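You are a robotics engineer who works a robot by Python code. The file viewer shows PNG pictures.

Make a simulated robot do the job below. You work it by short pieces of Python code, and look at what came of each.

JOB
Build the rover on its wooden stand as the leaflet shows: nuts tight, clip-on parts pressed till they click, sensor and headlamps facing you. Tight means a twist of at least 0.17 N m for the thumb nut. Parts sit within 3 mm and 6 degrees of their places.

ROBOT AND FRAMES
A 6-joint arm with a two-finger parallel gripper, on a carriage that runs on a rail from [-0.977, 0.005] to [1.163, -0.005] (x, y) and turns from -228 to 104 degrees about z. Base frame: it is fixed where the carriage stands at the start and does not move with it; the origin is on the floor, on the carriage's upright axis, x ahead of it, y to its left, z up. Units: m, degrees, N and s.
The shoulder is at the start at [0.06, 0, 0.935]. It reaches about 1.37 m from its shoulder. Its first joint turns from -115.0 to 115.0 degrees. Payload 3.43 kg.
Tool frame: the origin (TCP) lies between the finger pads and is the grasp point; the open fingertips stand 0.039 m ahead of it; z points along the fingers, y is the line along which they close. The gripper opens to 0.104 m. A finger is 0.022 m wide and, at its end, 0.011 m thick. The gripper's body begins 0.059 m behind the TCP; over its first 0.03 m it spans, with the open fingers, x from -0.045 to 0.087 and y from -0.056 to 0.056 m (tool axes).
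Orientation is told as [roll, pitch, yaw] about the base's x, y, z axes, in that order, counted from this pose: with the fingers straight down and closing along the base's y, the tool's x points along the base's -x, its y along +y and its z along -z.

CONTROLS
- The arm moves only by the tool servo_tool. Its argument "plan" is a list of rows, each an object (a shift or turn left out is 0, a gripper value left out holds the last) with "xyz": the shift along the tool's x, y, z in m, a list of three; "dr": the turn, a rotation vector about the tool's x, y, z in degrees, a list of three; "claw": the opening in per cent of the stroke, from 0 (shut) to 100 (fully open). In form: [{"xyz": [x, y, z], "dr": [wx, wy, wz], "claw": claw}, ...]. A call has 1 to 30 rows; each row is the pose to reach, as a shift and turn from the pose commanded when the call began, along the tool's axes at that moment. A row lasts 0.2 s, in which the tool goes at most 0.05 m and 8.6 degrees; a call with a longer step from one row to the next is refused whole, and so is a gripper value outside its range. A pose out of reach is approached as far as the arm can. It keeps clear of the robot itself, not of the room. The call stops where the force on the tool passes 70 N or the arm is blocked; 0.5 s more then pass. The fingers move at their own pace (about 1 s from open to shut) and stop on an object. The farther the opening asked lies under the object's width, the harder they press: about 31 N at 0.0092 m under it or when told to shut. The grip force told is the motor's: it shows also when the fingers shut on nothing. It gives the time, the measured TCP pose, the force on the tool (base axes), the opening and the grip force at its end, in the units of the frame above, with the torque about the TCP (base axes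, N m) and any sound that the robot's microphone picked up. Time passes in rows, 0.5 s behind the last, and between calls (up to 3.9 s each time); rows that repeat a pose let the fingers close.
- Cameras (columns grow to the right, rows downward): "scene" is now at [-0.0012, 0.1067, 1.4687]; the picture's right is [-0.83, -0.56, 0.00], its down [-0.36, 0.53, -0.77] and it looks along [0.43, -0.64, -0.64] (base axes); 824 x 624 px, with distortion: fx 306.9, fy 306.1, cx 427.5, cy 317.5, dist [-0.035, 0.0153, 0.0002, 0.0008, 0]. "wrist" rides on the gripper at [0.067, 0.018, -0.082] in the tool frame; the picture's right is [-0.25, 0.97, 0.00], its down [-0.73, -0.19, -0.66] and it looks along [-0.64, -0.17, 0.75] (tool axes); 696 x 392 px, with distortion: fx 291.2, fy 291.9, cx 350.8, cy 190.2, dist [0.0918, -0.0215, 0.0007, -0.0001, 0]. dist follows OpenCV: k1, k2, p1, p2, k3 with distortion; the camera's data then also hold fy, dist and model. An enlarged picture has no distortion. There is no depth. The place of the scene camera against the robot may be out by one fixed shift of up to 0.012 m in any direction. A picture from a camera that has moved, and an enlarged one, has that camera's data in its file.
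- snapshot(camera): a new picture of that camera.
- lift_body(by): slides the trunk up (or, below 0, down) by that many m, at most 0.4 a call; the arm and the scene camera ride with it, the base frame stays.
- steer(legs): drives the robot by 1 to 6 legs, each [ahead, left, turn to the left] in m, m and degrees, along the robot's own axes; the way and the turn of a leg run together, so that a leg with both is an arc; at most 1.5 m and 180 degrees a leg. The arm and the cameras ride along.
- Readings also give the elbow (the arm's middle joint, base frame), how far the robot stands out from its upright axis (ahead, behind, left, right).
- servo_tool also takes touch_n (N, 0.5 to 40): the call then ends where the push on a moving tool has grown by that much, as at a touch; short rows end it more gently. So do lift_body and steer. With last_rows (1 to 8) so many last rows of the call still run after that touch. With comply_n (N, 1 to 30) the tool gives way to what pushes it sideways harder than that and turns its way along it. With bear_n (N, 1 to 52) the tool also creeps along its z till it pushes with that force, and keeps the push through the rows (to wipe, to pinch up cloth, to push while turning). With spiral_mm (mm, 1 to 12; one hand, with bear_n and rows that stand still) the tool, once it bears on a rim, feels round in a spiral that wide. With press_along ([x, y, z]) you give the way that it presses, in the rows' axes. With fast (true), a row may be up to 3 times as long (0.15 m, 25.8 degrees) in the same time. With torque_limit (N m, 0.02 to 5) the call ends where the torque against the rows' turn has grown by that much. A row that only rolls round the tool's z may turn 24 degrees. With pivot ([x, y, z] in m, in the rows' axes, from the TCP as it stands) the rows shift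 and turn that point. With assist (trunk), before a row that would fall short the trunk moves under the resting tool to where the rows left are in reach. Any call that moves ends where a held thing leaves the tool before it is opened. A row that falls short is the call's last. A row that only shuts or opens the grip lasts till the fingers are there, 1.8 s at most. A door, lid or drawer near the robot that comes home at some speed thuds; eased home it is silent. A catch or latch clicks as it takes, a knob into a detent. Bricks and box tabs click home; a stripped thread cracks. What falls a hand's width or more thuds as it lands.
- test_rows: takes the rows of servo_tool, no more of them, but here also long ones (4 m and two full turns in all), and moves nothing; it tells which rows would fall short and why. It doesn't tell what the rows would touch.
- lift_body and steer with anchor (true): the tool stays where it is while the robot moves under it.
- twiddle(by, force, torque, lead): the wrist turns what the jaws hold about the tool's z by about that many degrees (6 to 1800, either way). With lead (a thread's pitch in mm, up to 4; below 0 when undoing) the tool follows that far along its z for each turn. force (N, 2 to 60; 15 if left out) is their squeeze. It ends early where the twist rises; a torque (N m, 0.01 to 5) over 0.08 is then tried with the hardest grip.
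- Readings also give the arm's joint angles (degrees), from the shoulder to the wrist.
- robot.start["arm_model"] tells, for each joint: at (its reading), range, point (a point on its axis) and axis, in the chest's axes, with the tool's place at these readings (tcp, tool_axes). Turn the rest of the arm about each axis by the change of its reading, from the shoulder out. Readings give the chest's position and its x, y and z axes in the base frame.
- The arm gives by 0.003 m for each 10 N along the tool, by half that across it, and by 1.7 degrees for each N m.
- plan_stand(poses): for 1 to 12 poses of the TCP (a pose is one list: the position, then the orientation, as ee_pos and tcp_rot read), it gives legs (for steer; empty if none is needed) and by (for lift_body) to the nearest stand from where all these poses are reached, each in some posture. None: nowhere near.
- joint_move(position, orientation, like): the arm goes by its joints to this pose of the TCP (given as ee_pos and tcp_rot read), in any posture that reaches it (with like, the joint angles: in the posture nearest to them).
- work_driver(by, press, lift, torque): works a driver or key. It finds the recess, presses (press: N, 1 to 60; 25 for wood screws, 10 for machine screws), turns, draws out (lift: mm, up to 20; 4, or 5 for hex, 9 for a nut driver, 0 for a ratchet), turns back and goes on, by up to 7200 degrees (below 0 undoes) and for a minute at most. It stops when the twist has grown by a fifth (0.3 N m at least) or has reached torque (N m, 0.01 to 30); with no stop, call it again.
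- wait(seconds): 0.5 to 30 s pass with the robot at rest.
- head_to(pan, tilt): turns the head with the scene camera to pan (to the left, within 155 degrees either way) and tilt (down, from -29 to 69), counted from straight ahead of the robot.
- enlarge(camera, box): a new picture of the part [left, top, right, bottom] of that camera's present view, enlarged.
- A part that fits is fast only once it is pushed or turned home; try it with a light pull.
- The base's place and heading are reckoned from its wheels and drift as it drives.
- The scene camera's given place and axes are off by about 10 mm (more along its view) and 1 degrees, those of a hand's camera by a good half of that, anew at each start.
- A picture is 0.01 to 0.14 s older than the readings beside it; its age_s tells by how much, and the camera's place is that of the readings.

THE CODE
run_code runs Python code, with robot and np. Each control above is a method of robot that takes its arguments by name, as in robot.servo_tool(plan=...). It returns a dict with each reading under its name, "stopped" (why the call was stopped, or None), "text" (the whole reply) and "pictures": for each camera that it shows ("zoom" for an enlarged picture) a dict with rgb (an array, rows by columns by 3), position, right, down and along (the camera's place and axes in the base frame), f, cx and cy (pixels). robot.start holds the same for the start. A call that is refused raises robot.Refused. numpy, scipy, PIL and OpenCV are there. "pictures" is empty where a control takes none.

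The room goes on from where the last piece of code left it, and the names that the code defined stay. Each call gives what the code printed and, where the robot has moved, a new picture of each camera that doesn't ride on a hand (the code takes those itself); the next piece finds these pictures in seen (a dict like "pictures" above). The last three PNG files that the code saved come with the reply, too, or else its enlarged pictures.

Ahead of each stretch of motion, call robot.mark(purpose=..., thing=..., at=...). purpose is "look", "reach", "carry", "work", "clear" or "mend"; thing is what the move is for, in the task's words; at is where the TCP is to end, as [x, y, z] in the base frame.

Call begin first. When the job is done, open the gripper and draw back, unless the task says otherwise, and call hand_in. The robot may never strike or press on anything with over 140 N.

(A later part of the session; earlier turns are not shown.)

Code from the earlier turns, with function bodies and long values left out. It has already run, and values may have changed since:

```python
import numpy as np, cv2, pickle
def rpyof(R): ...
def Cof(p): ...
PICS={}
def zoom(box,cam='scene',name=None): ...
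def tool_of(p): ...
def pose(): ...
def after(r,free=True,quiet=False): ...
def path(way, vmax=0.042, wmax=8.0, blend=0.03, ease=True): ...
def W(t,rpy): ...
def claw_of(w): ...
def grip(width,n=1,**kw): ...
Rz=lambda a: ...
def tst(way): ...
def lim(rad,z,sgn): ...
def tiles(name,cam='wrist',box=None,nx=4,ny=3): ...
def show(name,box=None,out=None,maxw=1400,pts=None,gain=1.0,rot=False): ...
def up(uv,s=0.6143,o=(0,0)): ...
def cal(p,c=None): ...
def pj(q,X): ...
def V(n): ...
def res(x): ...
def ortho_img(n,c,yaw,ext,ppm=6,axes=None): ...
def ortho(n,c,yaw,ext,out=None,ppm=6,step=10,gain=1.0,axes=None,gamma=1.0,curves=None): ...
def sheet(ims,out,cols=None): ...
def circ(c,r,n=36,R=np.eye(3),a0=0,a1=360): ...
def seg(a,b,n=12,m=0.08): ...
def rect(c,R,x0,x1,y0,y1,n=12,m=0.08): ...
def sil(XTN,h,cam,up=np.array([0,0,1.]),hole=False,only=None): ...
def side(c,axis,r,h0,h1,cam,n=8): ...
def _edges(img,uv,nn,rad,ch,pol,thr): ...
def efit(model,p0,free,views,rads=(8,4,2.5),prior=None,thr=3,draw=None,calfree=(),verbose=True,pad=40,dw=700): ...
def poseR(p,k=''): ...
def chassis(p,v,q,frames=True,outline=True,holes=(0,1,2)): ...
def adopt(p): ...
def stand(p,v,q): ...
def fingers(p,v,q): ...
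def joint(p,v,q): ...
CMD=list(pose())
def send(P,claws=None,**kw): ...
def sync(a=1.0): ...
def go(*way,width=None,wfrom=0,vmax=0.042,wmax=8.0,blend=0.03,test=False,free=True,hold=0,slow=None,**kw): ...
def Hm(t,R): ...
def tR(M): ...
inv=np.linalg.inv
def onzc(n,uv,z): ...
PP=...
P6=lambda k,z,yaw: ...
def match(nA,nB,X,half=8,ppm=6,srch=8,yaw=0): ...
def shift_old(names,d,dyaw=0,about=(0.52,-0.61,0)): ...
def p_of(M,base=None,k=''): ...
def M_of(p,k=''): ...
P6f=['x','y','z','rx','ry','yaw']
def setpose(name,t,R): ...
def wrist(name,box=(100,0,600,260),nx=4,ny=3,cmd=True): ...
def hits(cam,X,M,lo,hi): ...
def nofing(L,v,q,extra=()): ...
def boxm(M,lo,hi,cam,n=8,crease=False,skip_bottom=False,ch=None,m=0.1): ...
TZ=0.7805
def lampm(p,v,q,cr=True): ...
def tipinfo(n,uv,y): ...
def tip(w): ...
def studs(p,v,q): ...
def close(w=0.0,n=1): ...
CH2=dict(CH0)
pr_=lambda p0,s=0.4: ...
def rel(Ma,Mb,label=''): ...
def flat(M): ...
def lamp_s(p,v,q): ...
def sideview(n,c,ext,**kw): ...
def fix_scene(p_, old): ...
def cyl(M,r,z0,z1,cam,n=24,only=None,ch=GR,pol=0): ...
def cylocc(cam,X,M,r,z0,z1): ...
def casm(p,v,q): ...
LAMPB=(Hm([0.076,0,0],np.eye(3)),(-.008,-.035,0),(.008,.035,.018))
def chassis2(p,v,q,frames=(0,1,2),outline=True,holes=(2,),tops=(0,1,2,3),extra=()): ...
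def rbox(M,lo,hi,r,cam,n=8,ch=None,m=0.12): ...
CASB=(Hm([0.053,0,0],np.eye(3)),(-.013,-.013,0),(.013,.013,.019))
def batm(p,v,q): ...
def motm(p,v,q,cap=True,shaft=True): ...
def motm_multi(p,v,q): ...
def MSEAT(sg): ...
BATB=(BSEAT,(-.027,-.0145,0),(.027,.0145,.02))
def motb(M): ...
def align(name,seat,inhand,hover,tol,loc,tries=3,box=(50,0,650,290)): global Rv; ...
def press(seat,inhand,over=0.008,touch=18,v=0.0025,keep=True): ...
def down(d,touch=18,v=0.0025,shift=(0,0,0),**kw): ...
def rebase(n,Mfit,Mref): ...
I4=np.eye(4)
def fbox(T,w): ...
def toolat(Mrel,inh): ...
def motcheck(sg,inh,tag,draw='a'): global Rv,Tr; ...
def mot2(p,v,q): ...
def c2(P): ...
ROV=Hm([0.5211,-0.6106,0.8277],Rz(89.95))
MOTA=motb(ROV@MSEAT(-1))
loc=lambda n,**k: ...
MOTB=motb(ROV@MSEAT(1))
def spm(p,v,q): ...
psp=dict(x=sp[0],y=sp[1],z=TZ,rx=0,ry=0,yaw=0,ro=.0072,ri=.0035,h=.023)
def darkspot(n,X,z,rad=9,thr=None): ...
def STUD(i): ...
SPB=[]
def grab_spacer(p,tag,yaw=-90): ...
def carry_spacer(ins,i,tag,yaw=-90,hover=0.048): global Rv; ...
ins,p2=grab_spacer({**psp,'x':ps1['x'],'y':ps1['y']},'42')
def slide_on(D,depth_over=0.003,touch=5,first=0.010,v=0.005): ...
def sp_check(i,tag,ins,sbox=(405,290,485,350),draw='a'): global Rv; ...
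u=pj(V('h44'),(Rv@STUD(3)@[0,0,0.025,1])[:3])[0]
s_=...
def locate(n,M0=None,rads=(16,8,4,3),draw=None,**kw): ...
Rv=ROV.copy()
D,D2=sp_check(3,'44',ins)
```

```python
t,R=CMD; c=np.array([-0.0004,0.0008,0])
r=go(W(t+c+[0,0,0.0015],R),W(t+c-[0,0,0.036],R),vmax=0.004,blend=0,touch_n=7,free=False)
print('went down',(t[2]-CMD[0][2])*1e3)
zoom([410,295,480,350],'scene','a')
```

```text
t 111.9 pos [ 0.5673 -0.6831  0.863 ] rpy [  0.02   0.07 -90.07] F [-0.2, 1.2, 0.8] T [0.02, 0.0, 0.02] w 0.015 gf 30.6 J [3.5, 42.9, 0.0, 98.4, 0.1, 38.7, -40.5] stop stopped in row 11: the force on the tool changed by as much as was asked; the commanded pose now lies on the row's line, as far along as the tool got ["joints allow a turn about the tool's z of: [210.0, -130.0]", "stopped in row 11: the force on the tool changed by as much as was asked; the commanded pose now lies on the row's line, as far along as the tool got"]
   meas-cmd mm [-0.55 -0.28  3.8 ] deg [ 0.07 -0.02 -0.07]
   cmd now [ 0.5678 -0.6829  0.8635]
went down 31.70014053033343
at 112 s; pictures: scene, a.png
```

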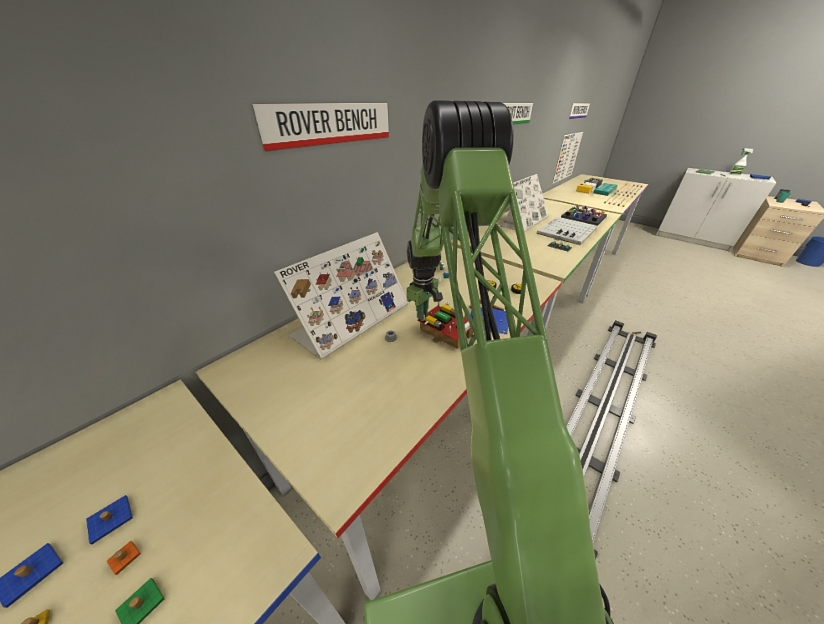

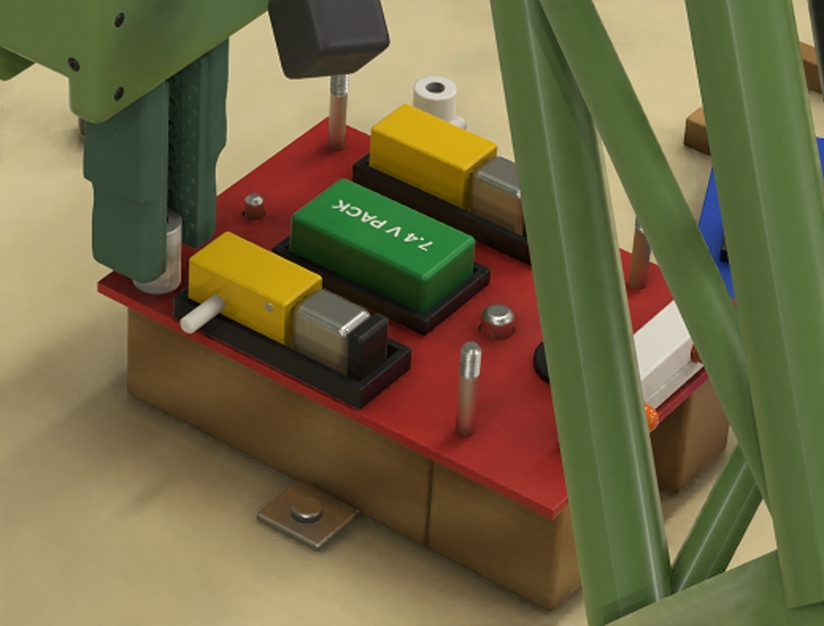

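```python
def spb(i): return (STUD(i),(-.008,-.008,0),(.008,.008,.023))
SPB.append(spb(3))
def let_go(w,up,thing,dz=0.0008):
    robot.mark(purpose="clear",thing=thing,at=list(CMD[0]+[0,0,up]))
    t,R=CMD; r=send([(t+[0,0,dz],R)],[claw_of(w)]); after(r,False); return W(t+[0,0,up],R)
w_=let_go(0.024,0.045,"spacer"); go(w_,width=0.030,wfrom=1)
def scam(): 
    P=robot.snapshot(camera='scene')['pictures']['scene']; return Hm(P['position'],Cof(P))
def drive(legs):
    A=scam(); r=robot.steer(legs=legs); after(r,False); D=scam()@inv(A); CMD[:]=tR(D@Hm(*CMD)); print(r['robot x, y, heading'],'cmd',CMD[0],rpyof(CMD[1])); return r
robot.mark(purpose="reach",thing="spacer",at=[0.303,-0.70,0.815])
h=np.radians(-126.9); d=-0.282
r=drive([[d*np.cos(h),-d*np.sin(h),0]])
tiles('s45','scene',box=(300,290,520,440),nx=2,ny=2); show('s45')
```

```text
t 112.5 pos [ 0.5666 -0.6851  0.8641] rpy [  0.05  -0.03 -90.09] F [-0.6, 1.0, 0.2] T [-0.02, 0.0, -0.02] w 0.0237 gf 0.1 J [3.5, 43.0, 0.0, 98.2, 0.1, 38.8, -40.5] stop None ["joints allow a turn about the tool's z of: [210.0, -130.0]"]
t 113.6 pos [ 0.5671 -0.6836  0.9079] rpy [  0.07  -0.01 -90.09] F [-0.8, 0.0, 0.3] T [0.0, -0.01, -0.01] w 0.0298 gf 0.1 J [3.5, 40.4, 0.0, 97.0, 0.1, 42.6, -40.5] stop None ["joints allow a turn about the tool's z of: [210.0, -130.0]"]
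   meas-cmd mm [-0.69 -0.69 -0.63] deg [-0.01 -0.07 -0.09]
t 115.7 pos [ 0.2851 -0.6819  0.908 ] rpy [  0.06   0.05 -90.12] F [1.2, 0.4, -0.9] T [0.03, 0.0, 0.01] w 0.0298 gf 0.0 J [3.5, 40.4, 0.0, 96.9, 0.1, 42.7, -40.5] stop None []
[0.8603, -0.0014, -127.0] cmd [ 0.2862 -0.68    0.9088] [ -0.0094  -0.0116 -90.0678]
s45 scale 0.8788 box (0, 0, 1593, 1090) (1090, 1593, 3)
at 116 s; pictures: scene, s45.png
```

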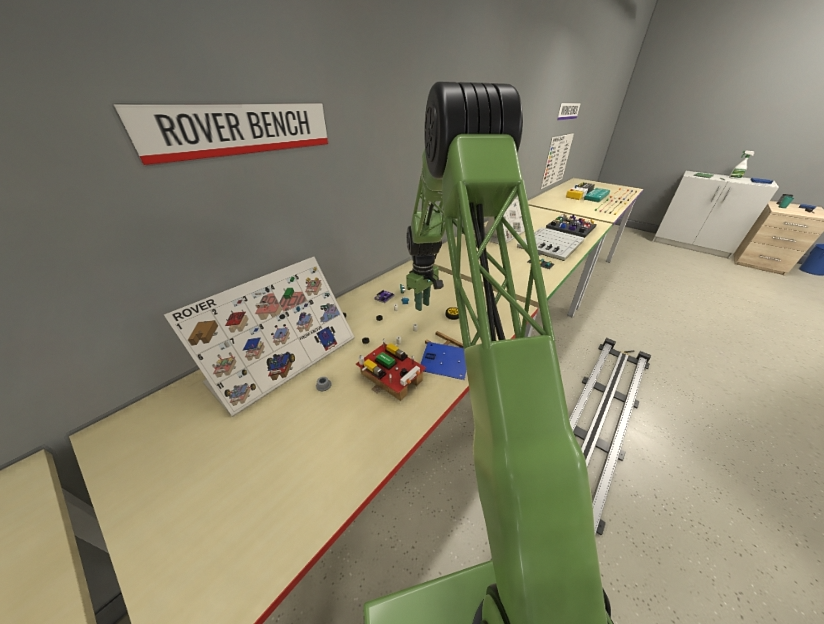

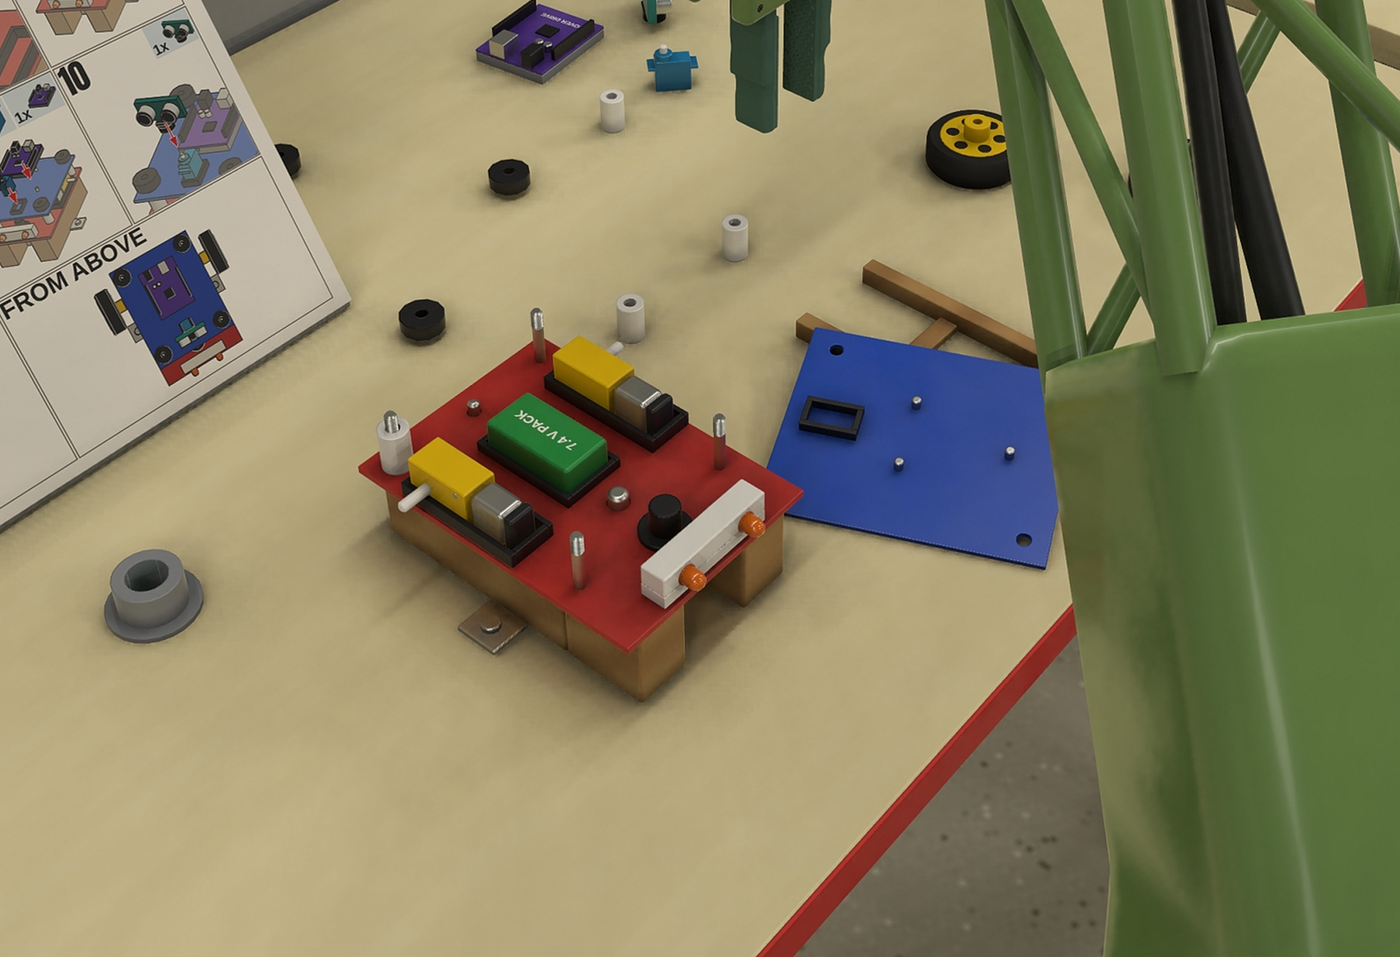

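```python
EX=lambda:[LAMPB,CASB,BATB,MOTA,MOTB]+SPB
Rs=locate('s45',ROV,holes=(),extra=EX())
wrist('h45',box=(100,0,600,300),nx=4,ny=3); show('h45')
for nm,uv in dict(sp2=(630,302),sp3=(735,222),sp4=(612,96)).items(): PP[nm]=onzc('s45',up(uv,.8788),TZ+.0225); print(nm,PP[nm])
xy=darkspot('h45',PP['sp3'],TZ+.0225); print(xy)
def find_spacer(tag,xy,yaw=-90):
    wrist('h'+tag,box=(200,20,500,230),nx=2,ny=2); xy=darkspot('h'+tag,xy,TZ+.0225)
    return efit(spm,{**psp,'x':xy[0],'y':xy[1]},['x','y'],['h'+tag],rads=(6,3),thr=1.5)
```

```text
x=0.51982(0.00023)  y=-0.60894(0.00024)  z=0.82803(0.00033)  rx=0.04095(0.05034)  ry=-0.07843(0.04322)  yaw=89.88278(0.03620)
{'s45': (206, 0.2)}
h45 scale 0.7671 box (0, 0, 1825, 1122) (1122, 1825, 3)
sp2 [ 0.3902 -0.6965  0.803 ]
sp3 [ 0.3008 -0.698   0.803 ]
sp4 [ 0.2521 -0.8372  0.803 ]
[ 0.301  -0.7003]
at 116 s; pictures: h45.png
```

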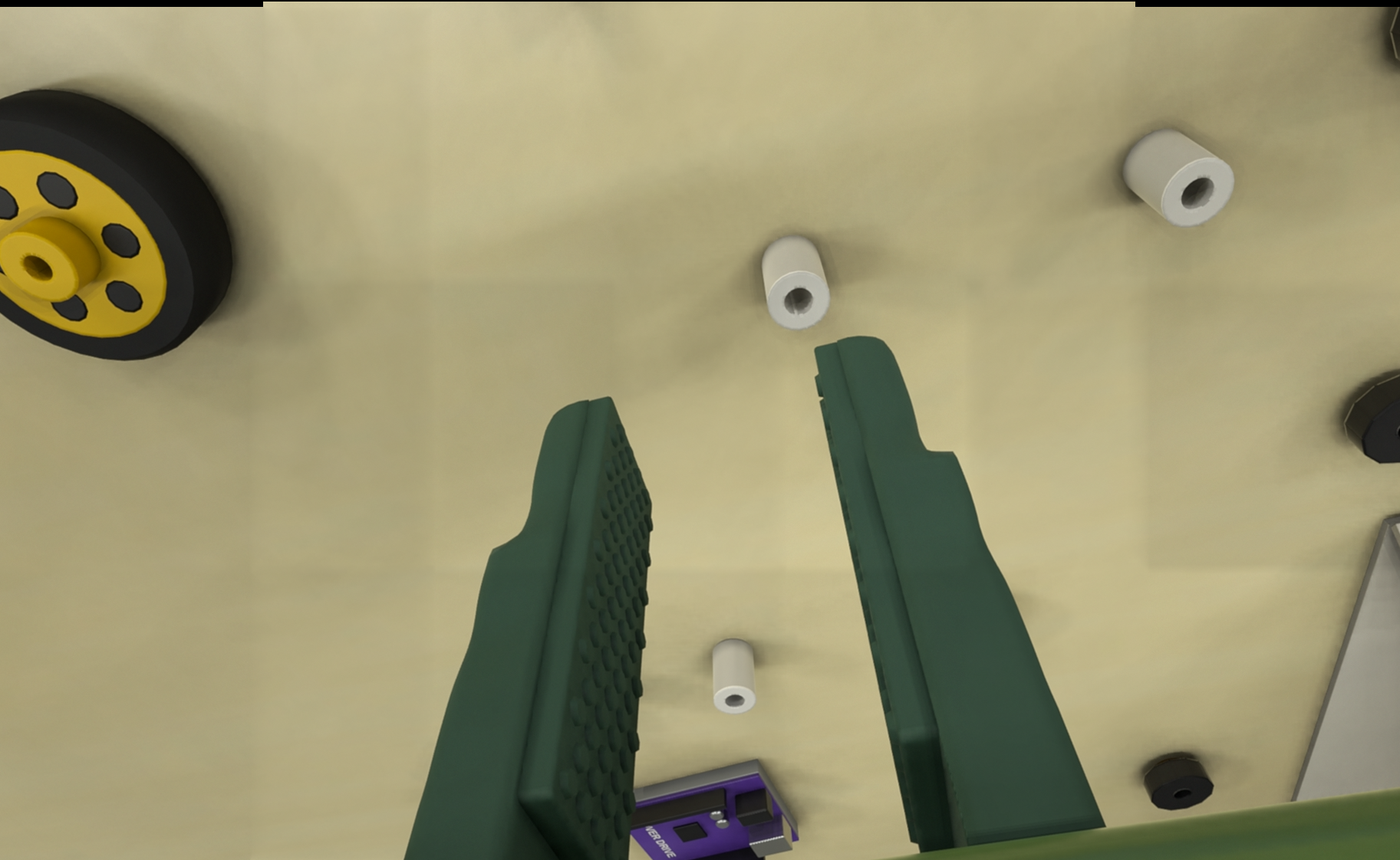

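```python
Rt_=locate('h43',ROV,holes=(),extra=[LAMPB,CASB,BATB,MOTA,MOTB]); print(inv(Rt_@STUD(3))@Hm(*tool_of(PICS['h43']))@ins[:,3])
ROV=Hm([0.5204,-0.6113,0.8279],Rz(90.05))
p=efit(spm,{**psp,'x':xy[0],'y':xy[1]},['x','y'],['h45'],rads=(6,3),thr=1.5)
robot.mark(purpose="reach",thing="spacer",at=[p['x'],p['y'],0.815])
def grab_spacer(p,tag,yaw=-90,pre=0.018):
    g=np.array([p['x'],p['y'],TZ+0.012+tip(0.015)])
    go(W(g+[0,0,pre],yaw),W(g,yaw),vmax=0.025 if pre>0.02 else 0.018,blend=0.01)
    wrist('g'+tag,box=(200,20,500,230),nx=2,ny=2)
    xy=darkspot('g'+tag,[p['x'],p['y']],TZ+.0225); p={**p,'x':xy[0],'y':xy[1]}
    p1=efit(spm,p,['x','y'],['g'+tag],rads=(8,5,3),thr=1.5,verbose=False); p1=efit(spm,p1,['x','y','z'],['g'+tag],rads=(4,3),thr=1.5,prior=dict(z=(TZ,.001)))
    e=(inv(Hm(*CMD))@M_of(p1))[:3,3]; print('before closing',e); assert abs(e[0])<.003 and abs(e[1])<.003
    close(0.003)
    wrist('c'+tag,box=(200,20,500,230),nx=2,ny=2)
    p2=efit(spm,p_of(Hm(*CMD)@Hm([e[0],0,e[2]],CMD[1].T),p1),['x','y'],['c'+tag],rads=(8,4,3),thr=1.5,draw='b',dw=300)
    ins=inv(Hm(*CMD))@M_of(p2); print('in hand',ins[:3,3]); return ins,p2
ins,p2=grab_spacer(p,'46',pre=0.035)
D=carry_spacer(ins,1,'47',hover=0.038)
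D,D2=sp_check(1,'47',ins,sbox=(345,325,435,400),draw='b')
```

```text
x=0.52123(0.00004)  y=-0.61175(0.00004)  z=0.82700(0.00011)  rx=0.02105(0.04988)  ry=-0.21719(0.05476)  yaw=90.09121(0.03910)
{'h43': (82, 0.11)}
[0.0012 0.0003 0.049  1.    ]
x=0.30094(0.00003)  y=-0.70066(0.00005)
{'h45': (65, 0.31)}
t 117.2 pos [ 0.2998 -0.7018  0.816 ] rpy [ -0.03   0.   -90.07] F [0.4, -0.3, -0.5] T [-0.03, -0.04, -0.02] w 0.0298 gf 0.1 J [1.8, 46.3, 0.0, 98.4, 0.1, 35.4, -38.8] stop None ["joints allow a turn about the tool's z of: [210.0, -130.0]"]
   meas-cmd mm [-1.13 -1.19  0.76] deg [ 0.    0.03 -0.07]
x=0.30206(0.00004)  y=-0.70122(0.00014)  z=0.78096(0.00021)
{'g46': (66, 0.44)}
before closing [-0.0006  0.0011  0.0343]
t 117.9 pos [ 0.2998 -0.7019  0.8161] rpy [ -0.03  -0.01 -90.07] F [0.9, -0.1, 0.2] T [0.0, 0.03, 0.03] w 0.014 gf 30.6 J [1.8, 46.3, 0.0, 98.4, 0.1, 35.4, -38.8] stop None ['mean force: [-0.13, 0.14, -0.16]', "joints allow a turn about the tool's z of: [210.0, -130.0]"]
x=0.30097(0.00003)  y=-0.70120(0.00003)
{'c46': (39, 0.3)}
in hand [-0.0005  0.      0.0343]
t 120.8 pos [ 0.5652 -0.5666  0.9019] rpy [ -0.01  -0.03 -90.14] F [0.5, 1.1, 0.2] T [-0.05, 0.02, 0.0] w 0.0136 gf 30.3 J [-10.5, 27.7, 0.0, 130.4, 0.2, 21.9, -26.6] stop None ["joints allow a turn about the tool's z of: [200.0, -140.0]"]
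   meas-cmd mm [-1.9  -0.73  1.74] deg [-0.03  0.01 -0.14]
x=0.52232(0.00005)  y=-0.61084(0.00004)  z=0.82762(0.00008)  rx=0.00625(0.05824)  ry=-0.20366(0.04589)  yaw=89.89093(0.03643)
{'h47': (68, 0.37)}
spacer to stud (rover mm) [-0.19  2.05 38.13]
x=0.52231(0.00005)  y=-0.61085(0.00004)  z=0.82761(0.00007)  rx=0.00983(0.05846)  ry=-0.20505(0.04535)  yaw=89.88589(0.03649)
{'h47': (69, 0.34)}
x=0.52006(0.00023)  y=-0.60895(0.00026)  z=0.82809(0.00035)  rx=0.02514(0.05611)  ry=-0.11838(0.05377)  yaw=89.86278(0.04831)
{'s47': (158, 0.23)}
wrist: spacer to stud (rover mm) [-0.19  2.05 38.13]
x=0.04481(0.00021)  y=-0.04480(0.00006)  z=0.03826(0.00029)
{'h47r': (41, 0.43), 's47r': (21, 1.54)}
stereo [-0.08  2.01 38.26]
at 121 s; pictures: scene, a.png, b.png
```

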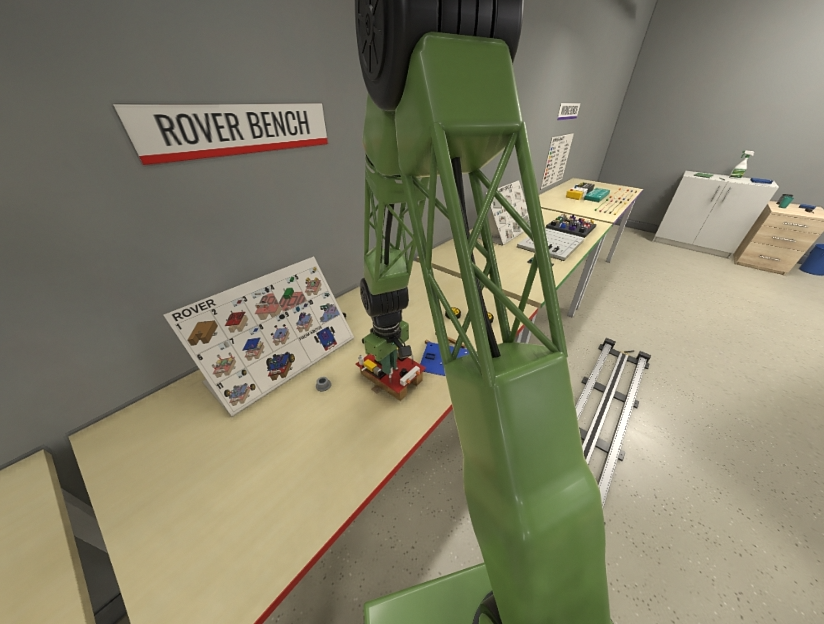

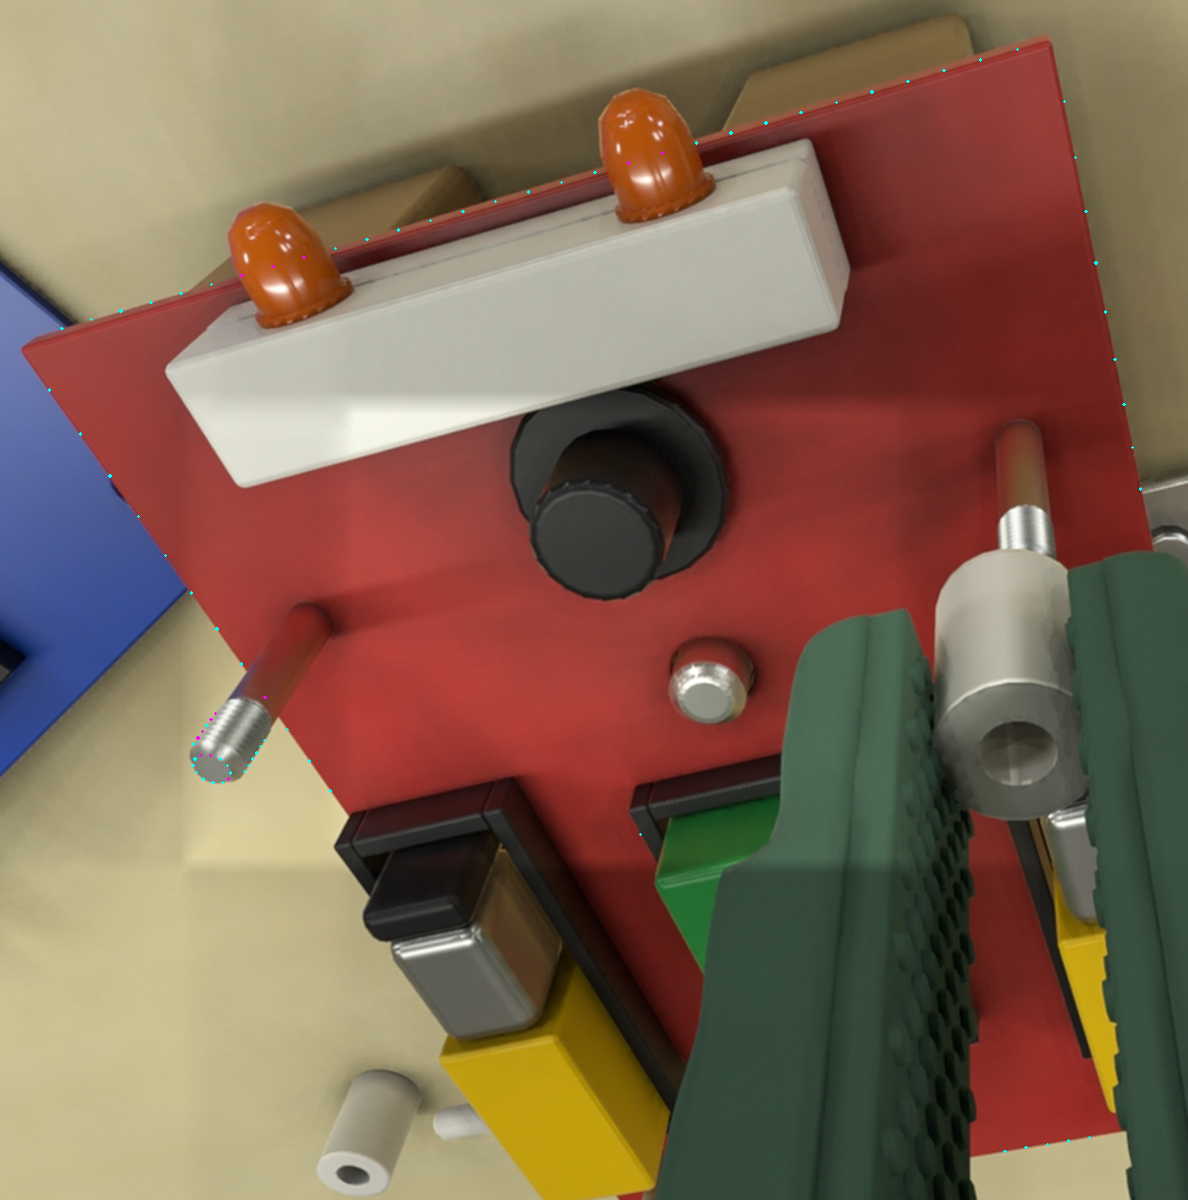

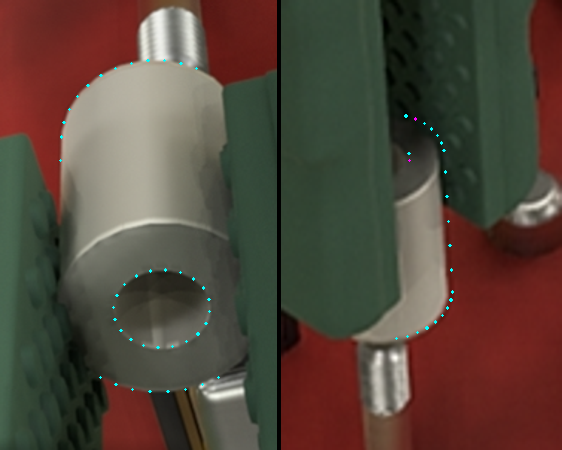

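```python
def nudge(D,z):
    t,R=CMD; c=-(Rz(90)@np.array([D[0,3],D[1,3],0])); return go(W(t+c-[0,0,D[2,3]-z],R),vmax=0.006)
nudge(D,0.0345)
D,D2=sp_check(1,'48',ins,sbox=(345,325,435,400),draw='b')
```

```text
t 121.5 pos [ 0.5676 -0.5678  0.8964] rpy [ -0.    -0.01 -90.08] F [0.6, -0.2, 1.0] T [-0.01, 0.03, 0.03] w 0.0136 gf 30.1 J [-10.7, 28.0, 0.0, 130.7, 0.2, 21.4, -26.4] stop None ["joints allow a turn about the tool's z of: [200.0, -140.0]"]
   meas-cmd mm [-1.56 -2.12 -0.14] deg [-0.01  0.   -0.08]
x=0.52231(0.00005)  y=-0.61137(0.00003)  z=0.82775(0.00008)  rx=0.08905(0.06376)  ry=-0.23473(0.04983)  yaw=90.14559(0.03317)
{'h48': (65, 0.21)}
x=0.51994(0.00024)  y=-0.60917(0.00027)  z=0.82769(0.00037)  rx=0.03966(0.05786)  ry=-0.04915(0.05712)  yaw=89.92523(0.05662)
{'s48': (145, 0.29)}
wrist: spacer to stud (rover mm) [ 0.32 -0.16 34.41]
x=0.04511(0.00018)  y=-0.04697(0.00006)  z=0.03423(0.00025)
{'h48r': (40, 0.43), 's48r': (22, 1.73)}
stereo [ 0.22 -0.15 34.23]
at 122 s; pictures: scene, b.png
```

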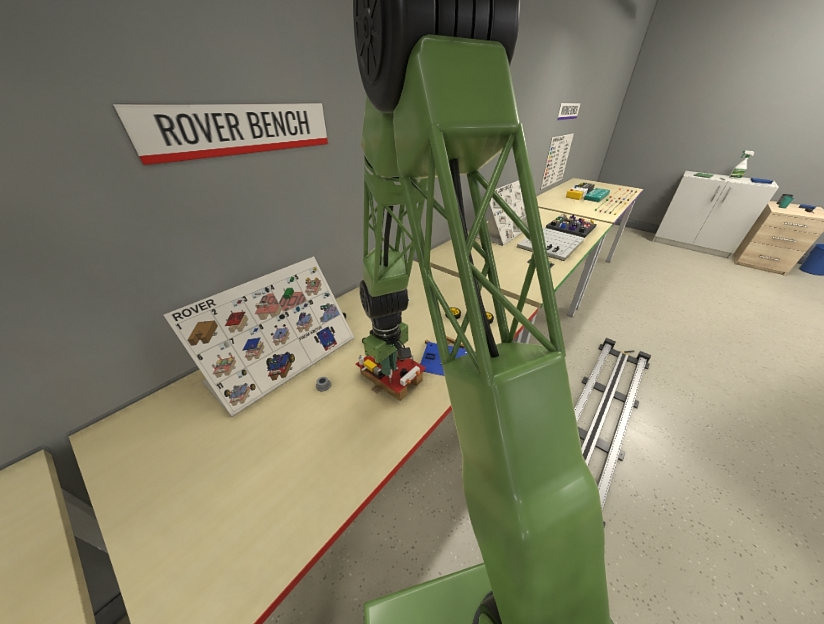

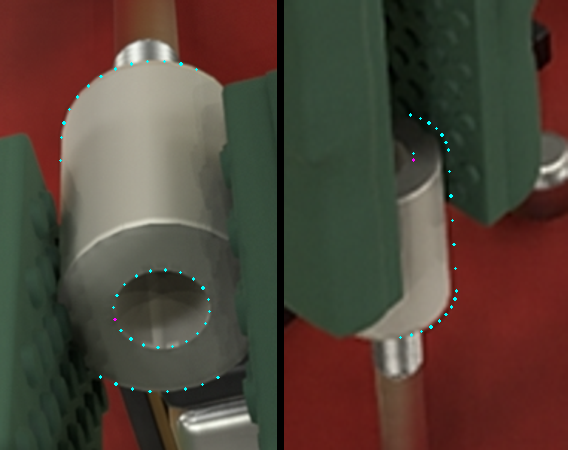

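```python
z0=CMD[0][2]; r=down(0.0375,touch=7,v=0.005); print('went down',(z0-CMD[0][2])*1e3)
zoom([345,325,435,400],'scene','a')
```

```text
t 124.0 pos [ 0.5687 -0.566   0.8631] rpy [  0.12  -0.   -90.17] F [0.0, 0.6, 1.1] T [-0.01, 0.04, 0.01] w 0.014 gf 30.5 J [-10.7, 30.8, 0.0, 131.8, 0.3, 17.4, -26.5] stop stopped in row 9: the force on the tool changed by as much as was asked; the commanded pose now lies on the row's line, as far along as the tool got ["joints allow a turn about the tool's z of: [200.0, -140.0]", "stopped in row 9: the force on the tool changed by as much as was asked; the commanded pose now lies on the row's line, as far along as the tool got"]
   meas-cmd mm [-0.48 -0.38  4.11] deg [-0.   -0.12 -0.17]
   cmd now [ 0.5692 -0.5656  0.8637]
went down 32.81574823291666
at 124 s; pictures: scene, a.png
```

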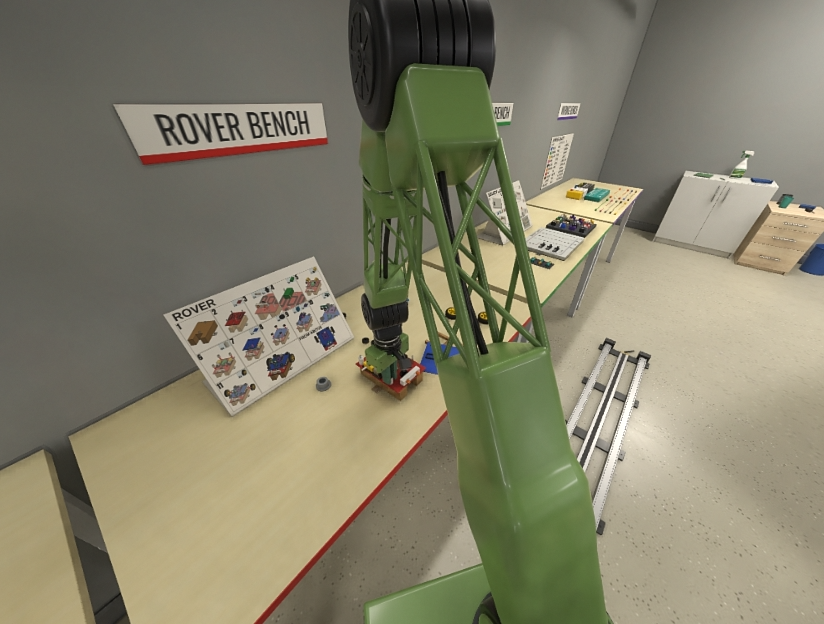

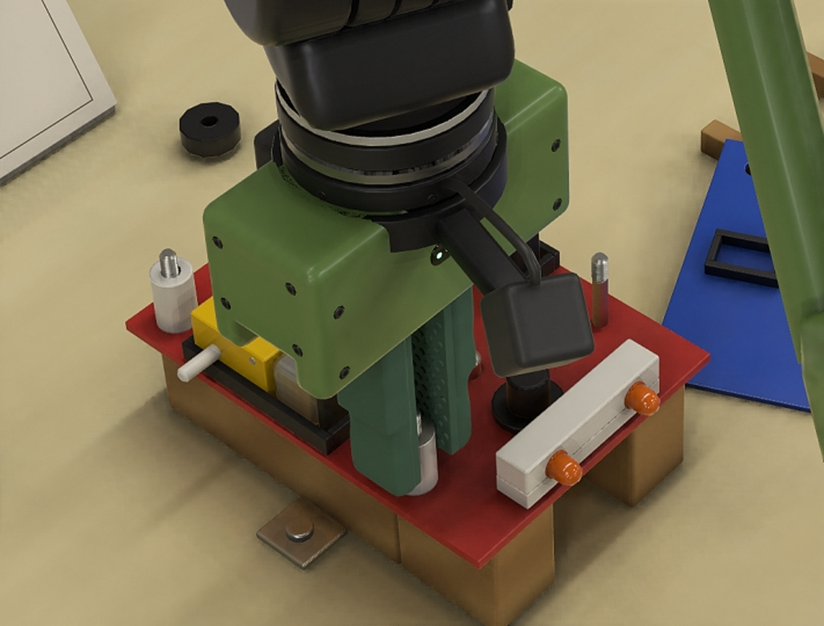

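```python
SPB.append(spb(1)); ROV=Hm([0.5220,-0.6112,0.8279],Rz(90.05))
xy=darkspot('h45',PP['sp2'],TZ+.0225)+[0.001,-0.0005]; print(xy)
w_=let_go(0.024,0.042,"spacer")
robot.mark(purpose="reach",thing="spacer",at=[*xy,0.815])
go(w_,W([xy[0]+0.008,xy[1]+0.005,0.903],-90),W([*xy,0.843],-90),width=0.030,wfrom=2)
p=find_spacer('49',xy); assert np.hypot(p['x']-xy[0],p['y']-xy[1])<0.006
ins,p2=grab_spacer(p,'50')
D=carry_spacer(ins,0,'51',hover=0.038)
D,D2=sp_check(0,'51',ins,sbox=(345,325,435,400),draw='b')
```

```text
[ 0.391  -0.6986]
t 124.5 pos [ 0.5696 -0.5659  0.8649] rpy [  0.05   0.01 -90.16] F [-0.1, 0.4, -0.7] T [0.03, 0.0, -0.01] w 0.0238 gf 0.1 J [-10.8, 30.7, 0.0, 131.8, 0.3, 17.5, -26.4] stop None ["joints allow a turn about the tool's z of: [200.0, -140.0]"]
t 126.8 pos [ 0.3897 -0.699   0.8418] rpy [  0.07  -0.14 -90.18] F [0.3, -1.3, 0.5] T [-0.01, -0.01, 0.0] w 0.03 gf 0.0 J [-3.3, 41.7, 0.0, 105.9, 0.2, 32.4, -33.8] stop None ["joints allow a turn about the tool's z of: [200.0, -140.0]"]
   meas-cmd mm [-1.33 -0.37 -1.18] deg [-0.14 -0.07 -0.18]
x=0.39114(0.00002)  y=-0.70026(0.00004)
{'h49': (66, 0.49)}
t 127.7 pos [ 0.3901 -0.7023  0.8134] rpy [  0.11  -0.1  -90.11] F [0.2, -0.8, -0.3] T [0.0, 0.0, 0.0] w 0.03 gf 0.0 J [-3.4, 43.6, 0.0, 106.2, 0.2, 30.2, -33.7] stop None ["joints allow a turn about the tool's z of: [200.0, -140.0]"]
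   meas-cmd mm [-1.08 -2.02 -1.87] deg [-0.1  -0.11 -0.11]
x=0.39097(0.00004)  y=-0.69890(0.00014)  z=0.78077(0.00023)
{'g50': (66, 0.42)}
before closing [ 0.0014 -0.0002  0.0345]
t 128.5 pos [ 0.39   -0.7022  0.8136] rpy [  0.09  -0.12 -90.11] F [0.2, -0.3, -0.1] T [-0.01, 0.01, 0.02] w 0.0141 gf 28.0 J [-3.4, 43.5, 0.0, 106.2, 0.2, 30.2, -33.6] stop None ['mean force: [0.14, -0.2, 0.03]', "joints allow a turn about the tool's z of: [200.0, -140.0]"]
x=0.39106(0.00004)  y=-0.69882(0.00004)
{'c50': (41, 0.51)}
in hand [ 0.0014 -0.0001  0.0345]
t 130.6 pos [ 0.4739 -0.5689  0.8997] rpy [ -0.04  -0.13 -90.2 ] F [-0.2, 0.2, 0.7] T [0.0, 0.01, 0.01] w 0.0141 gf 28.0 J [-3.0, 29.9, 0.0, 124.7, 0.3, 25.3, -34.1] stop None ["joints allow a turn about the tool's z of: [200.0, -140.0]"]
   meas-cmd mm [-1.28 -1.11 -0.61] deg [-0.13  0.04 -0.2 ]
x=0.52140(0.00002)  y=-0.61118(0.00003)  z=0.82816(0.00005)  rx=0.02131(0.05105)  ry=-0.26238(0.02526)  yaw=90.09650(0.02287)
{'h51': (77, 0.12)}
spacer to stud (rover mm) [ 0.19 -0.62 37.52]
x=0.52140(0.00002)  y=-0.61118(0.00003)  z=0.82816(0.00005)  rx=0.01622(0.05172)  ry=-0.26085(0.02560)  yaw=90.09817(0.02308)
{'h51': (77, 0.13)}
x=0.52007(0.00021)  y=-0.60902(0.00023)  z=0.82809(0.00031)  rx=0.05405(0.04702)  ry=-0.13527(0.04205)  yaw=89.74366(0.03472)
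{'s51': (200, 0.17)}
wrist: spacer to stud (rover mm) [ 0.19 -0.63 37.53]
x=0.04533(0.00011)  y=0.04611(0.00004)  z=0.03788(0.00018)
{'h51r': (43, 0.47), 's51r': (24, 0.6)}
stereo [ 0.44 -0.71 37.88]
at 131 s; pictures: scene, a.png, b.png
```

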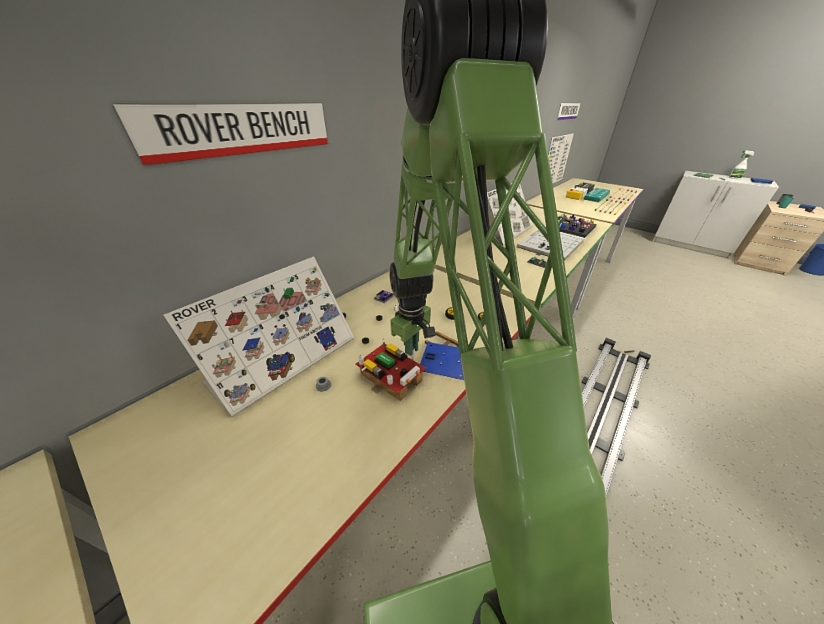

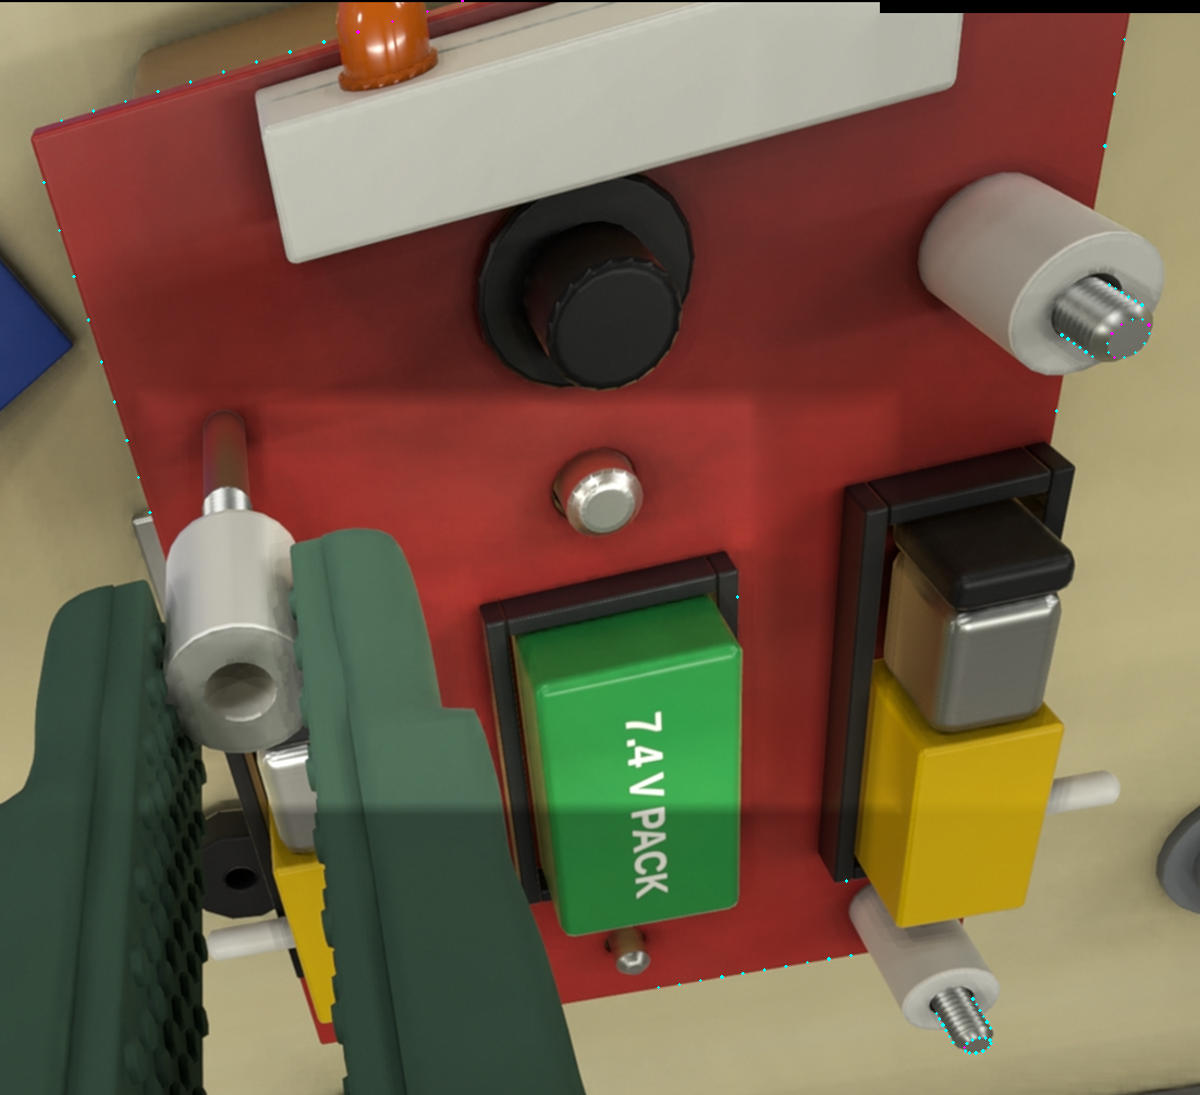

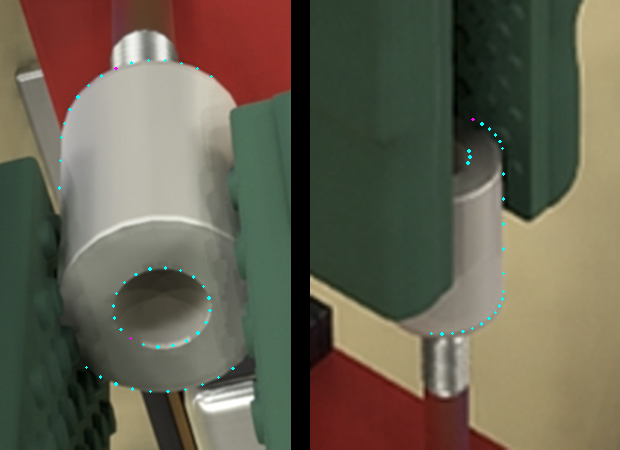

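```python
def finish_spacer(D,i,tag):
    if np.hypot(D[0,3],D[1,3])>0.0004:
        nudge(D,0.0342); D,D2=sp_check(i,tag,ins,sbox=(345,325,435,400),draw='b'); D[:3,3]=(D[:3,3]+D2[:3,3])/2
    if np.hypot(D[0,3],D[1,3])>0.0006: return D,False
    z0=CMD[0][2]; r=down(D[2,3]+0.003,touch=7,v=0.005); print('went down',(z0-CMD[0][2])*1e3); return D,(z0-CMD[0][2])>D[2,3]-0.003
D[:3,3]=(D[:3,3]+D2[:3,3])/2
D,ok=finish_spacer(D,0,'52'); print(ok)
zoom([345,325,435,400],'scene','a')
```

```text
t 131.2 pos [ 0.4744 -0.5685  0.8966] rpy [ -0.01  -0.07 -90.19] F [0.3, 0.4, 0.6] T [0.01, -0.03, 0.03] w 0.0141 gf 27.9 J [-3.0, 30.1, 0.0, 124.8, 0.2, 25.0, -34.1] stop None ["joints allow a turn about the tool's z of: [200.0, -140.0]"]
   meas-cmd mm [-0.16 -0.4  -0.29] deg [-0.07  0.01 -0.19]
x=0.52064(0.00002)  y=-0.61155(0.00003)  z=0.82783(0.00004)  rx=0.02412(0.05103)  ry=-0.24799(0.02434)  yaw=90.09625(0.02311)
{'h52': (78, 0.13)}
x=0.52000(0.00022)  y=-0.60902(0.00024)  z=0.82802(0.00033)  rx=0.05786(0.04743)  ry=-0.12957(0.04171)  yaw=89.73718(0.03289)
{'s52': (191, 0.16)}
wrist: spacer to stud (rover mm) [ 0.22 -0.71 34.35]
x=0.04535(0.00012)  y=0.04601(0.00005)  z=0.03472(0.00019)
{'h52r': (42, 0.49), 's52r': (24, 0.46)}
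stereo [ 0.46 -0.81 34.72]
False
at 131 s; pictures: scene, b.png, a.png
```

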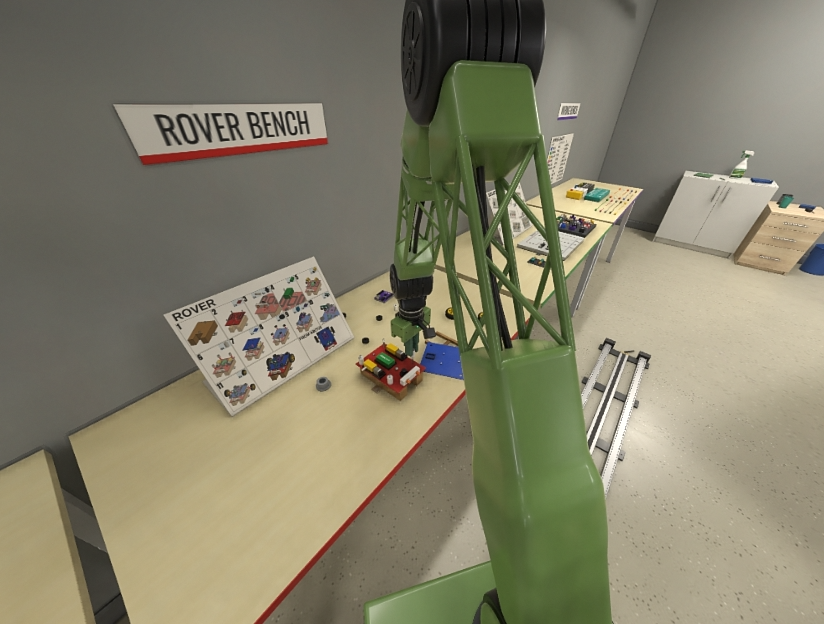

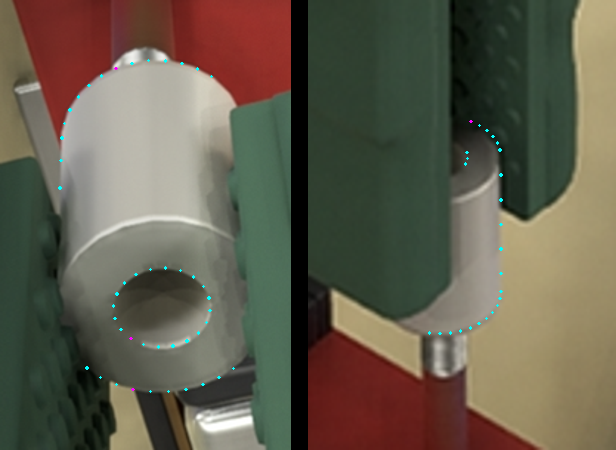

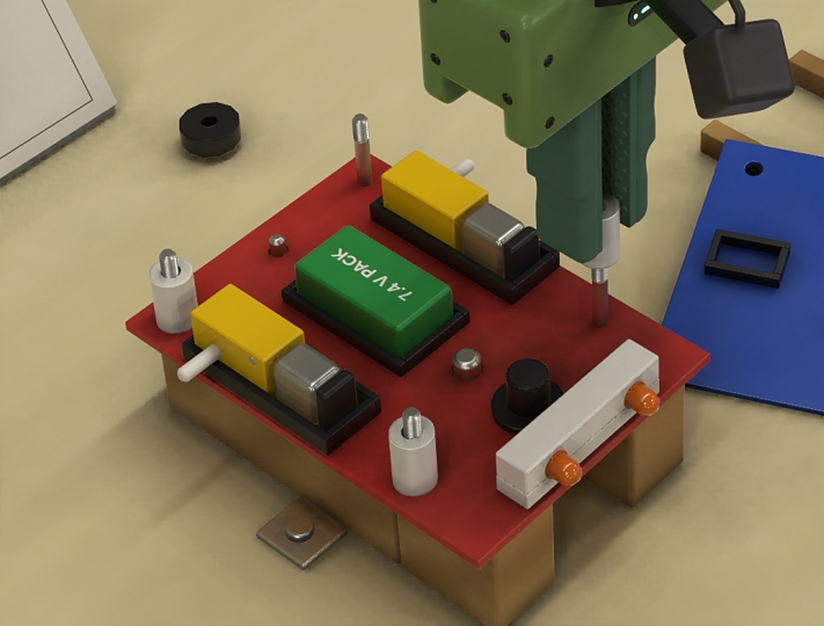

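```python
z0=CMD[0][2]; r=down(D[2,3]+0.003,touch=9,v=0.005,shift=np.array([-0.0002,-0.0001,0])); print('went down',(z0-CMD[0][2])*1e3)
zoom([345,325,435,400],'scene','a')
```

```text
t 133.8 pos [ 0.4724 -0.5677  0.8637] rpy [ -0.05  -0.04 -90.17] F [-0.1, 0.3, 0.2] T [-0.01, 0.0, 0.05] w 0.0141 gf 27.6 J [-3.0, 32.8, 0.0, 125.8, 0.3, 21.3, -34.1] stop stopped in row 9: the force on the tool changed by as much as was asked; the commanded pose now lies on the row's line, as far along as the tool got ["joints allow a turn about the tool's z of: [200.0, -140.0]", "stopped in row 9: the force on the tool changed by as much as was asked; the commanded pose now lies on the row's line, as far along as the tool got"]
   meas-cmd mm [-2.    0.53  4.43] deg [-0.04  0.05 -0.17]
   cmd now [ 0.4744 -0.5682  0.8633]
went down 33.59048595748027
at 134 s; pictures: scene, a.png
```

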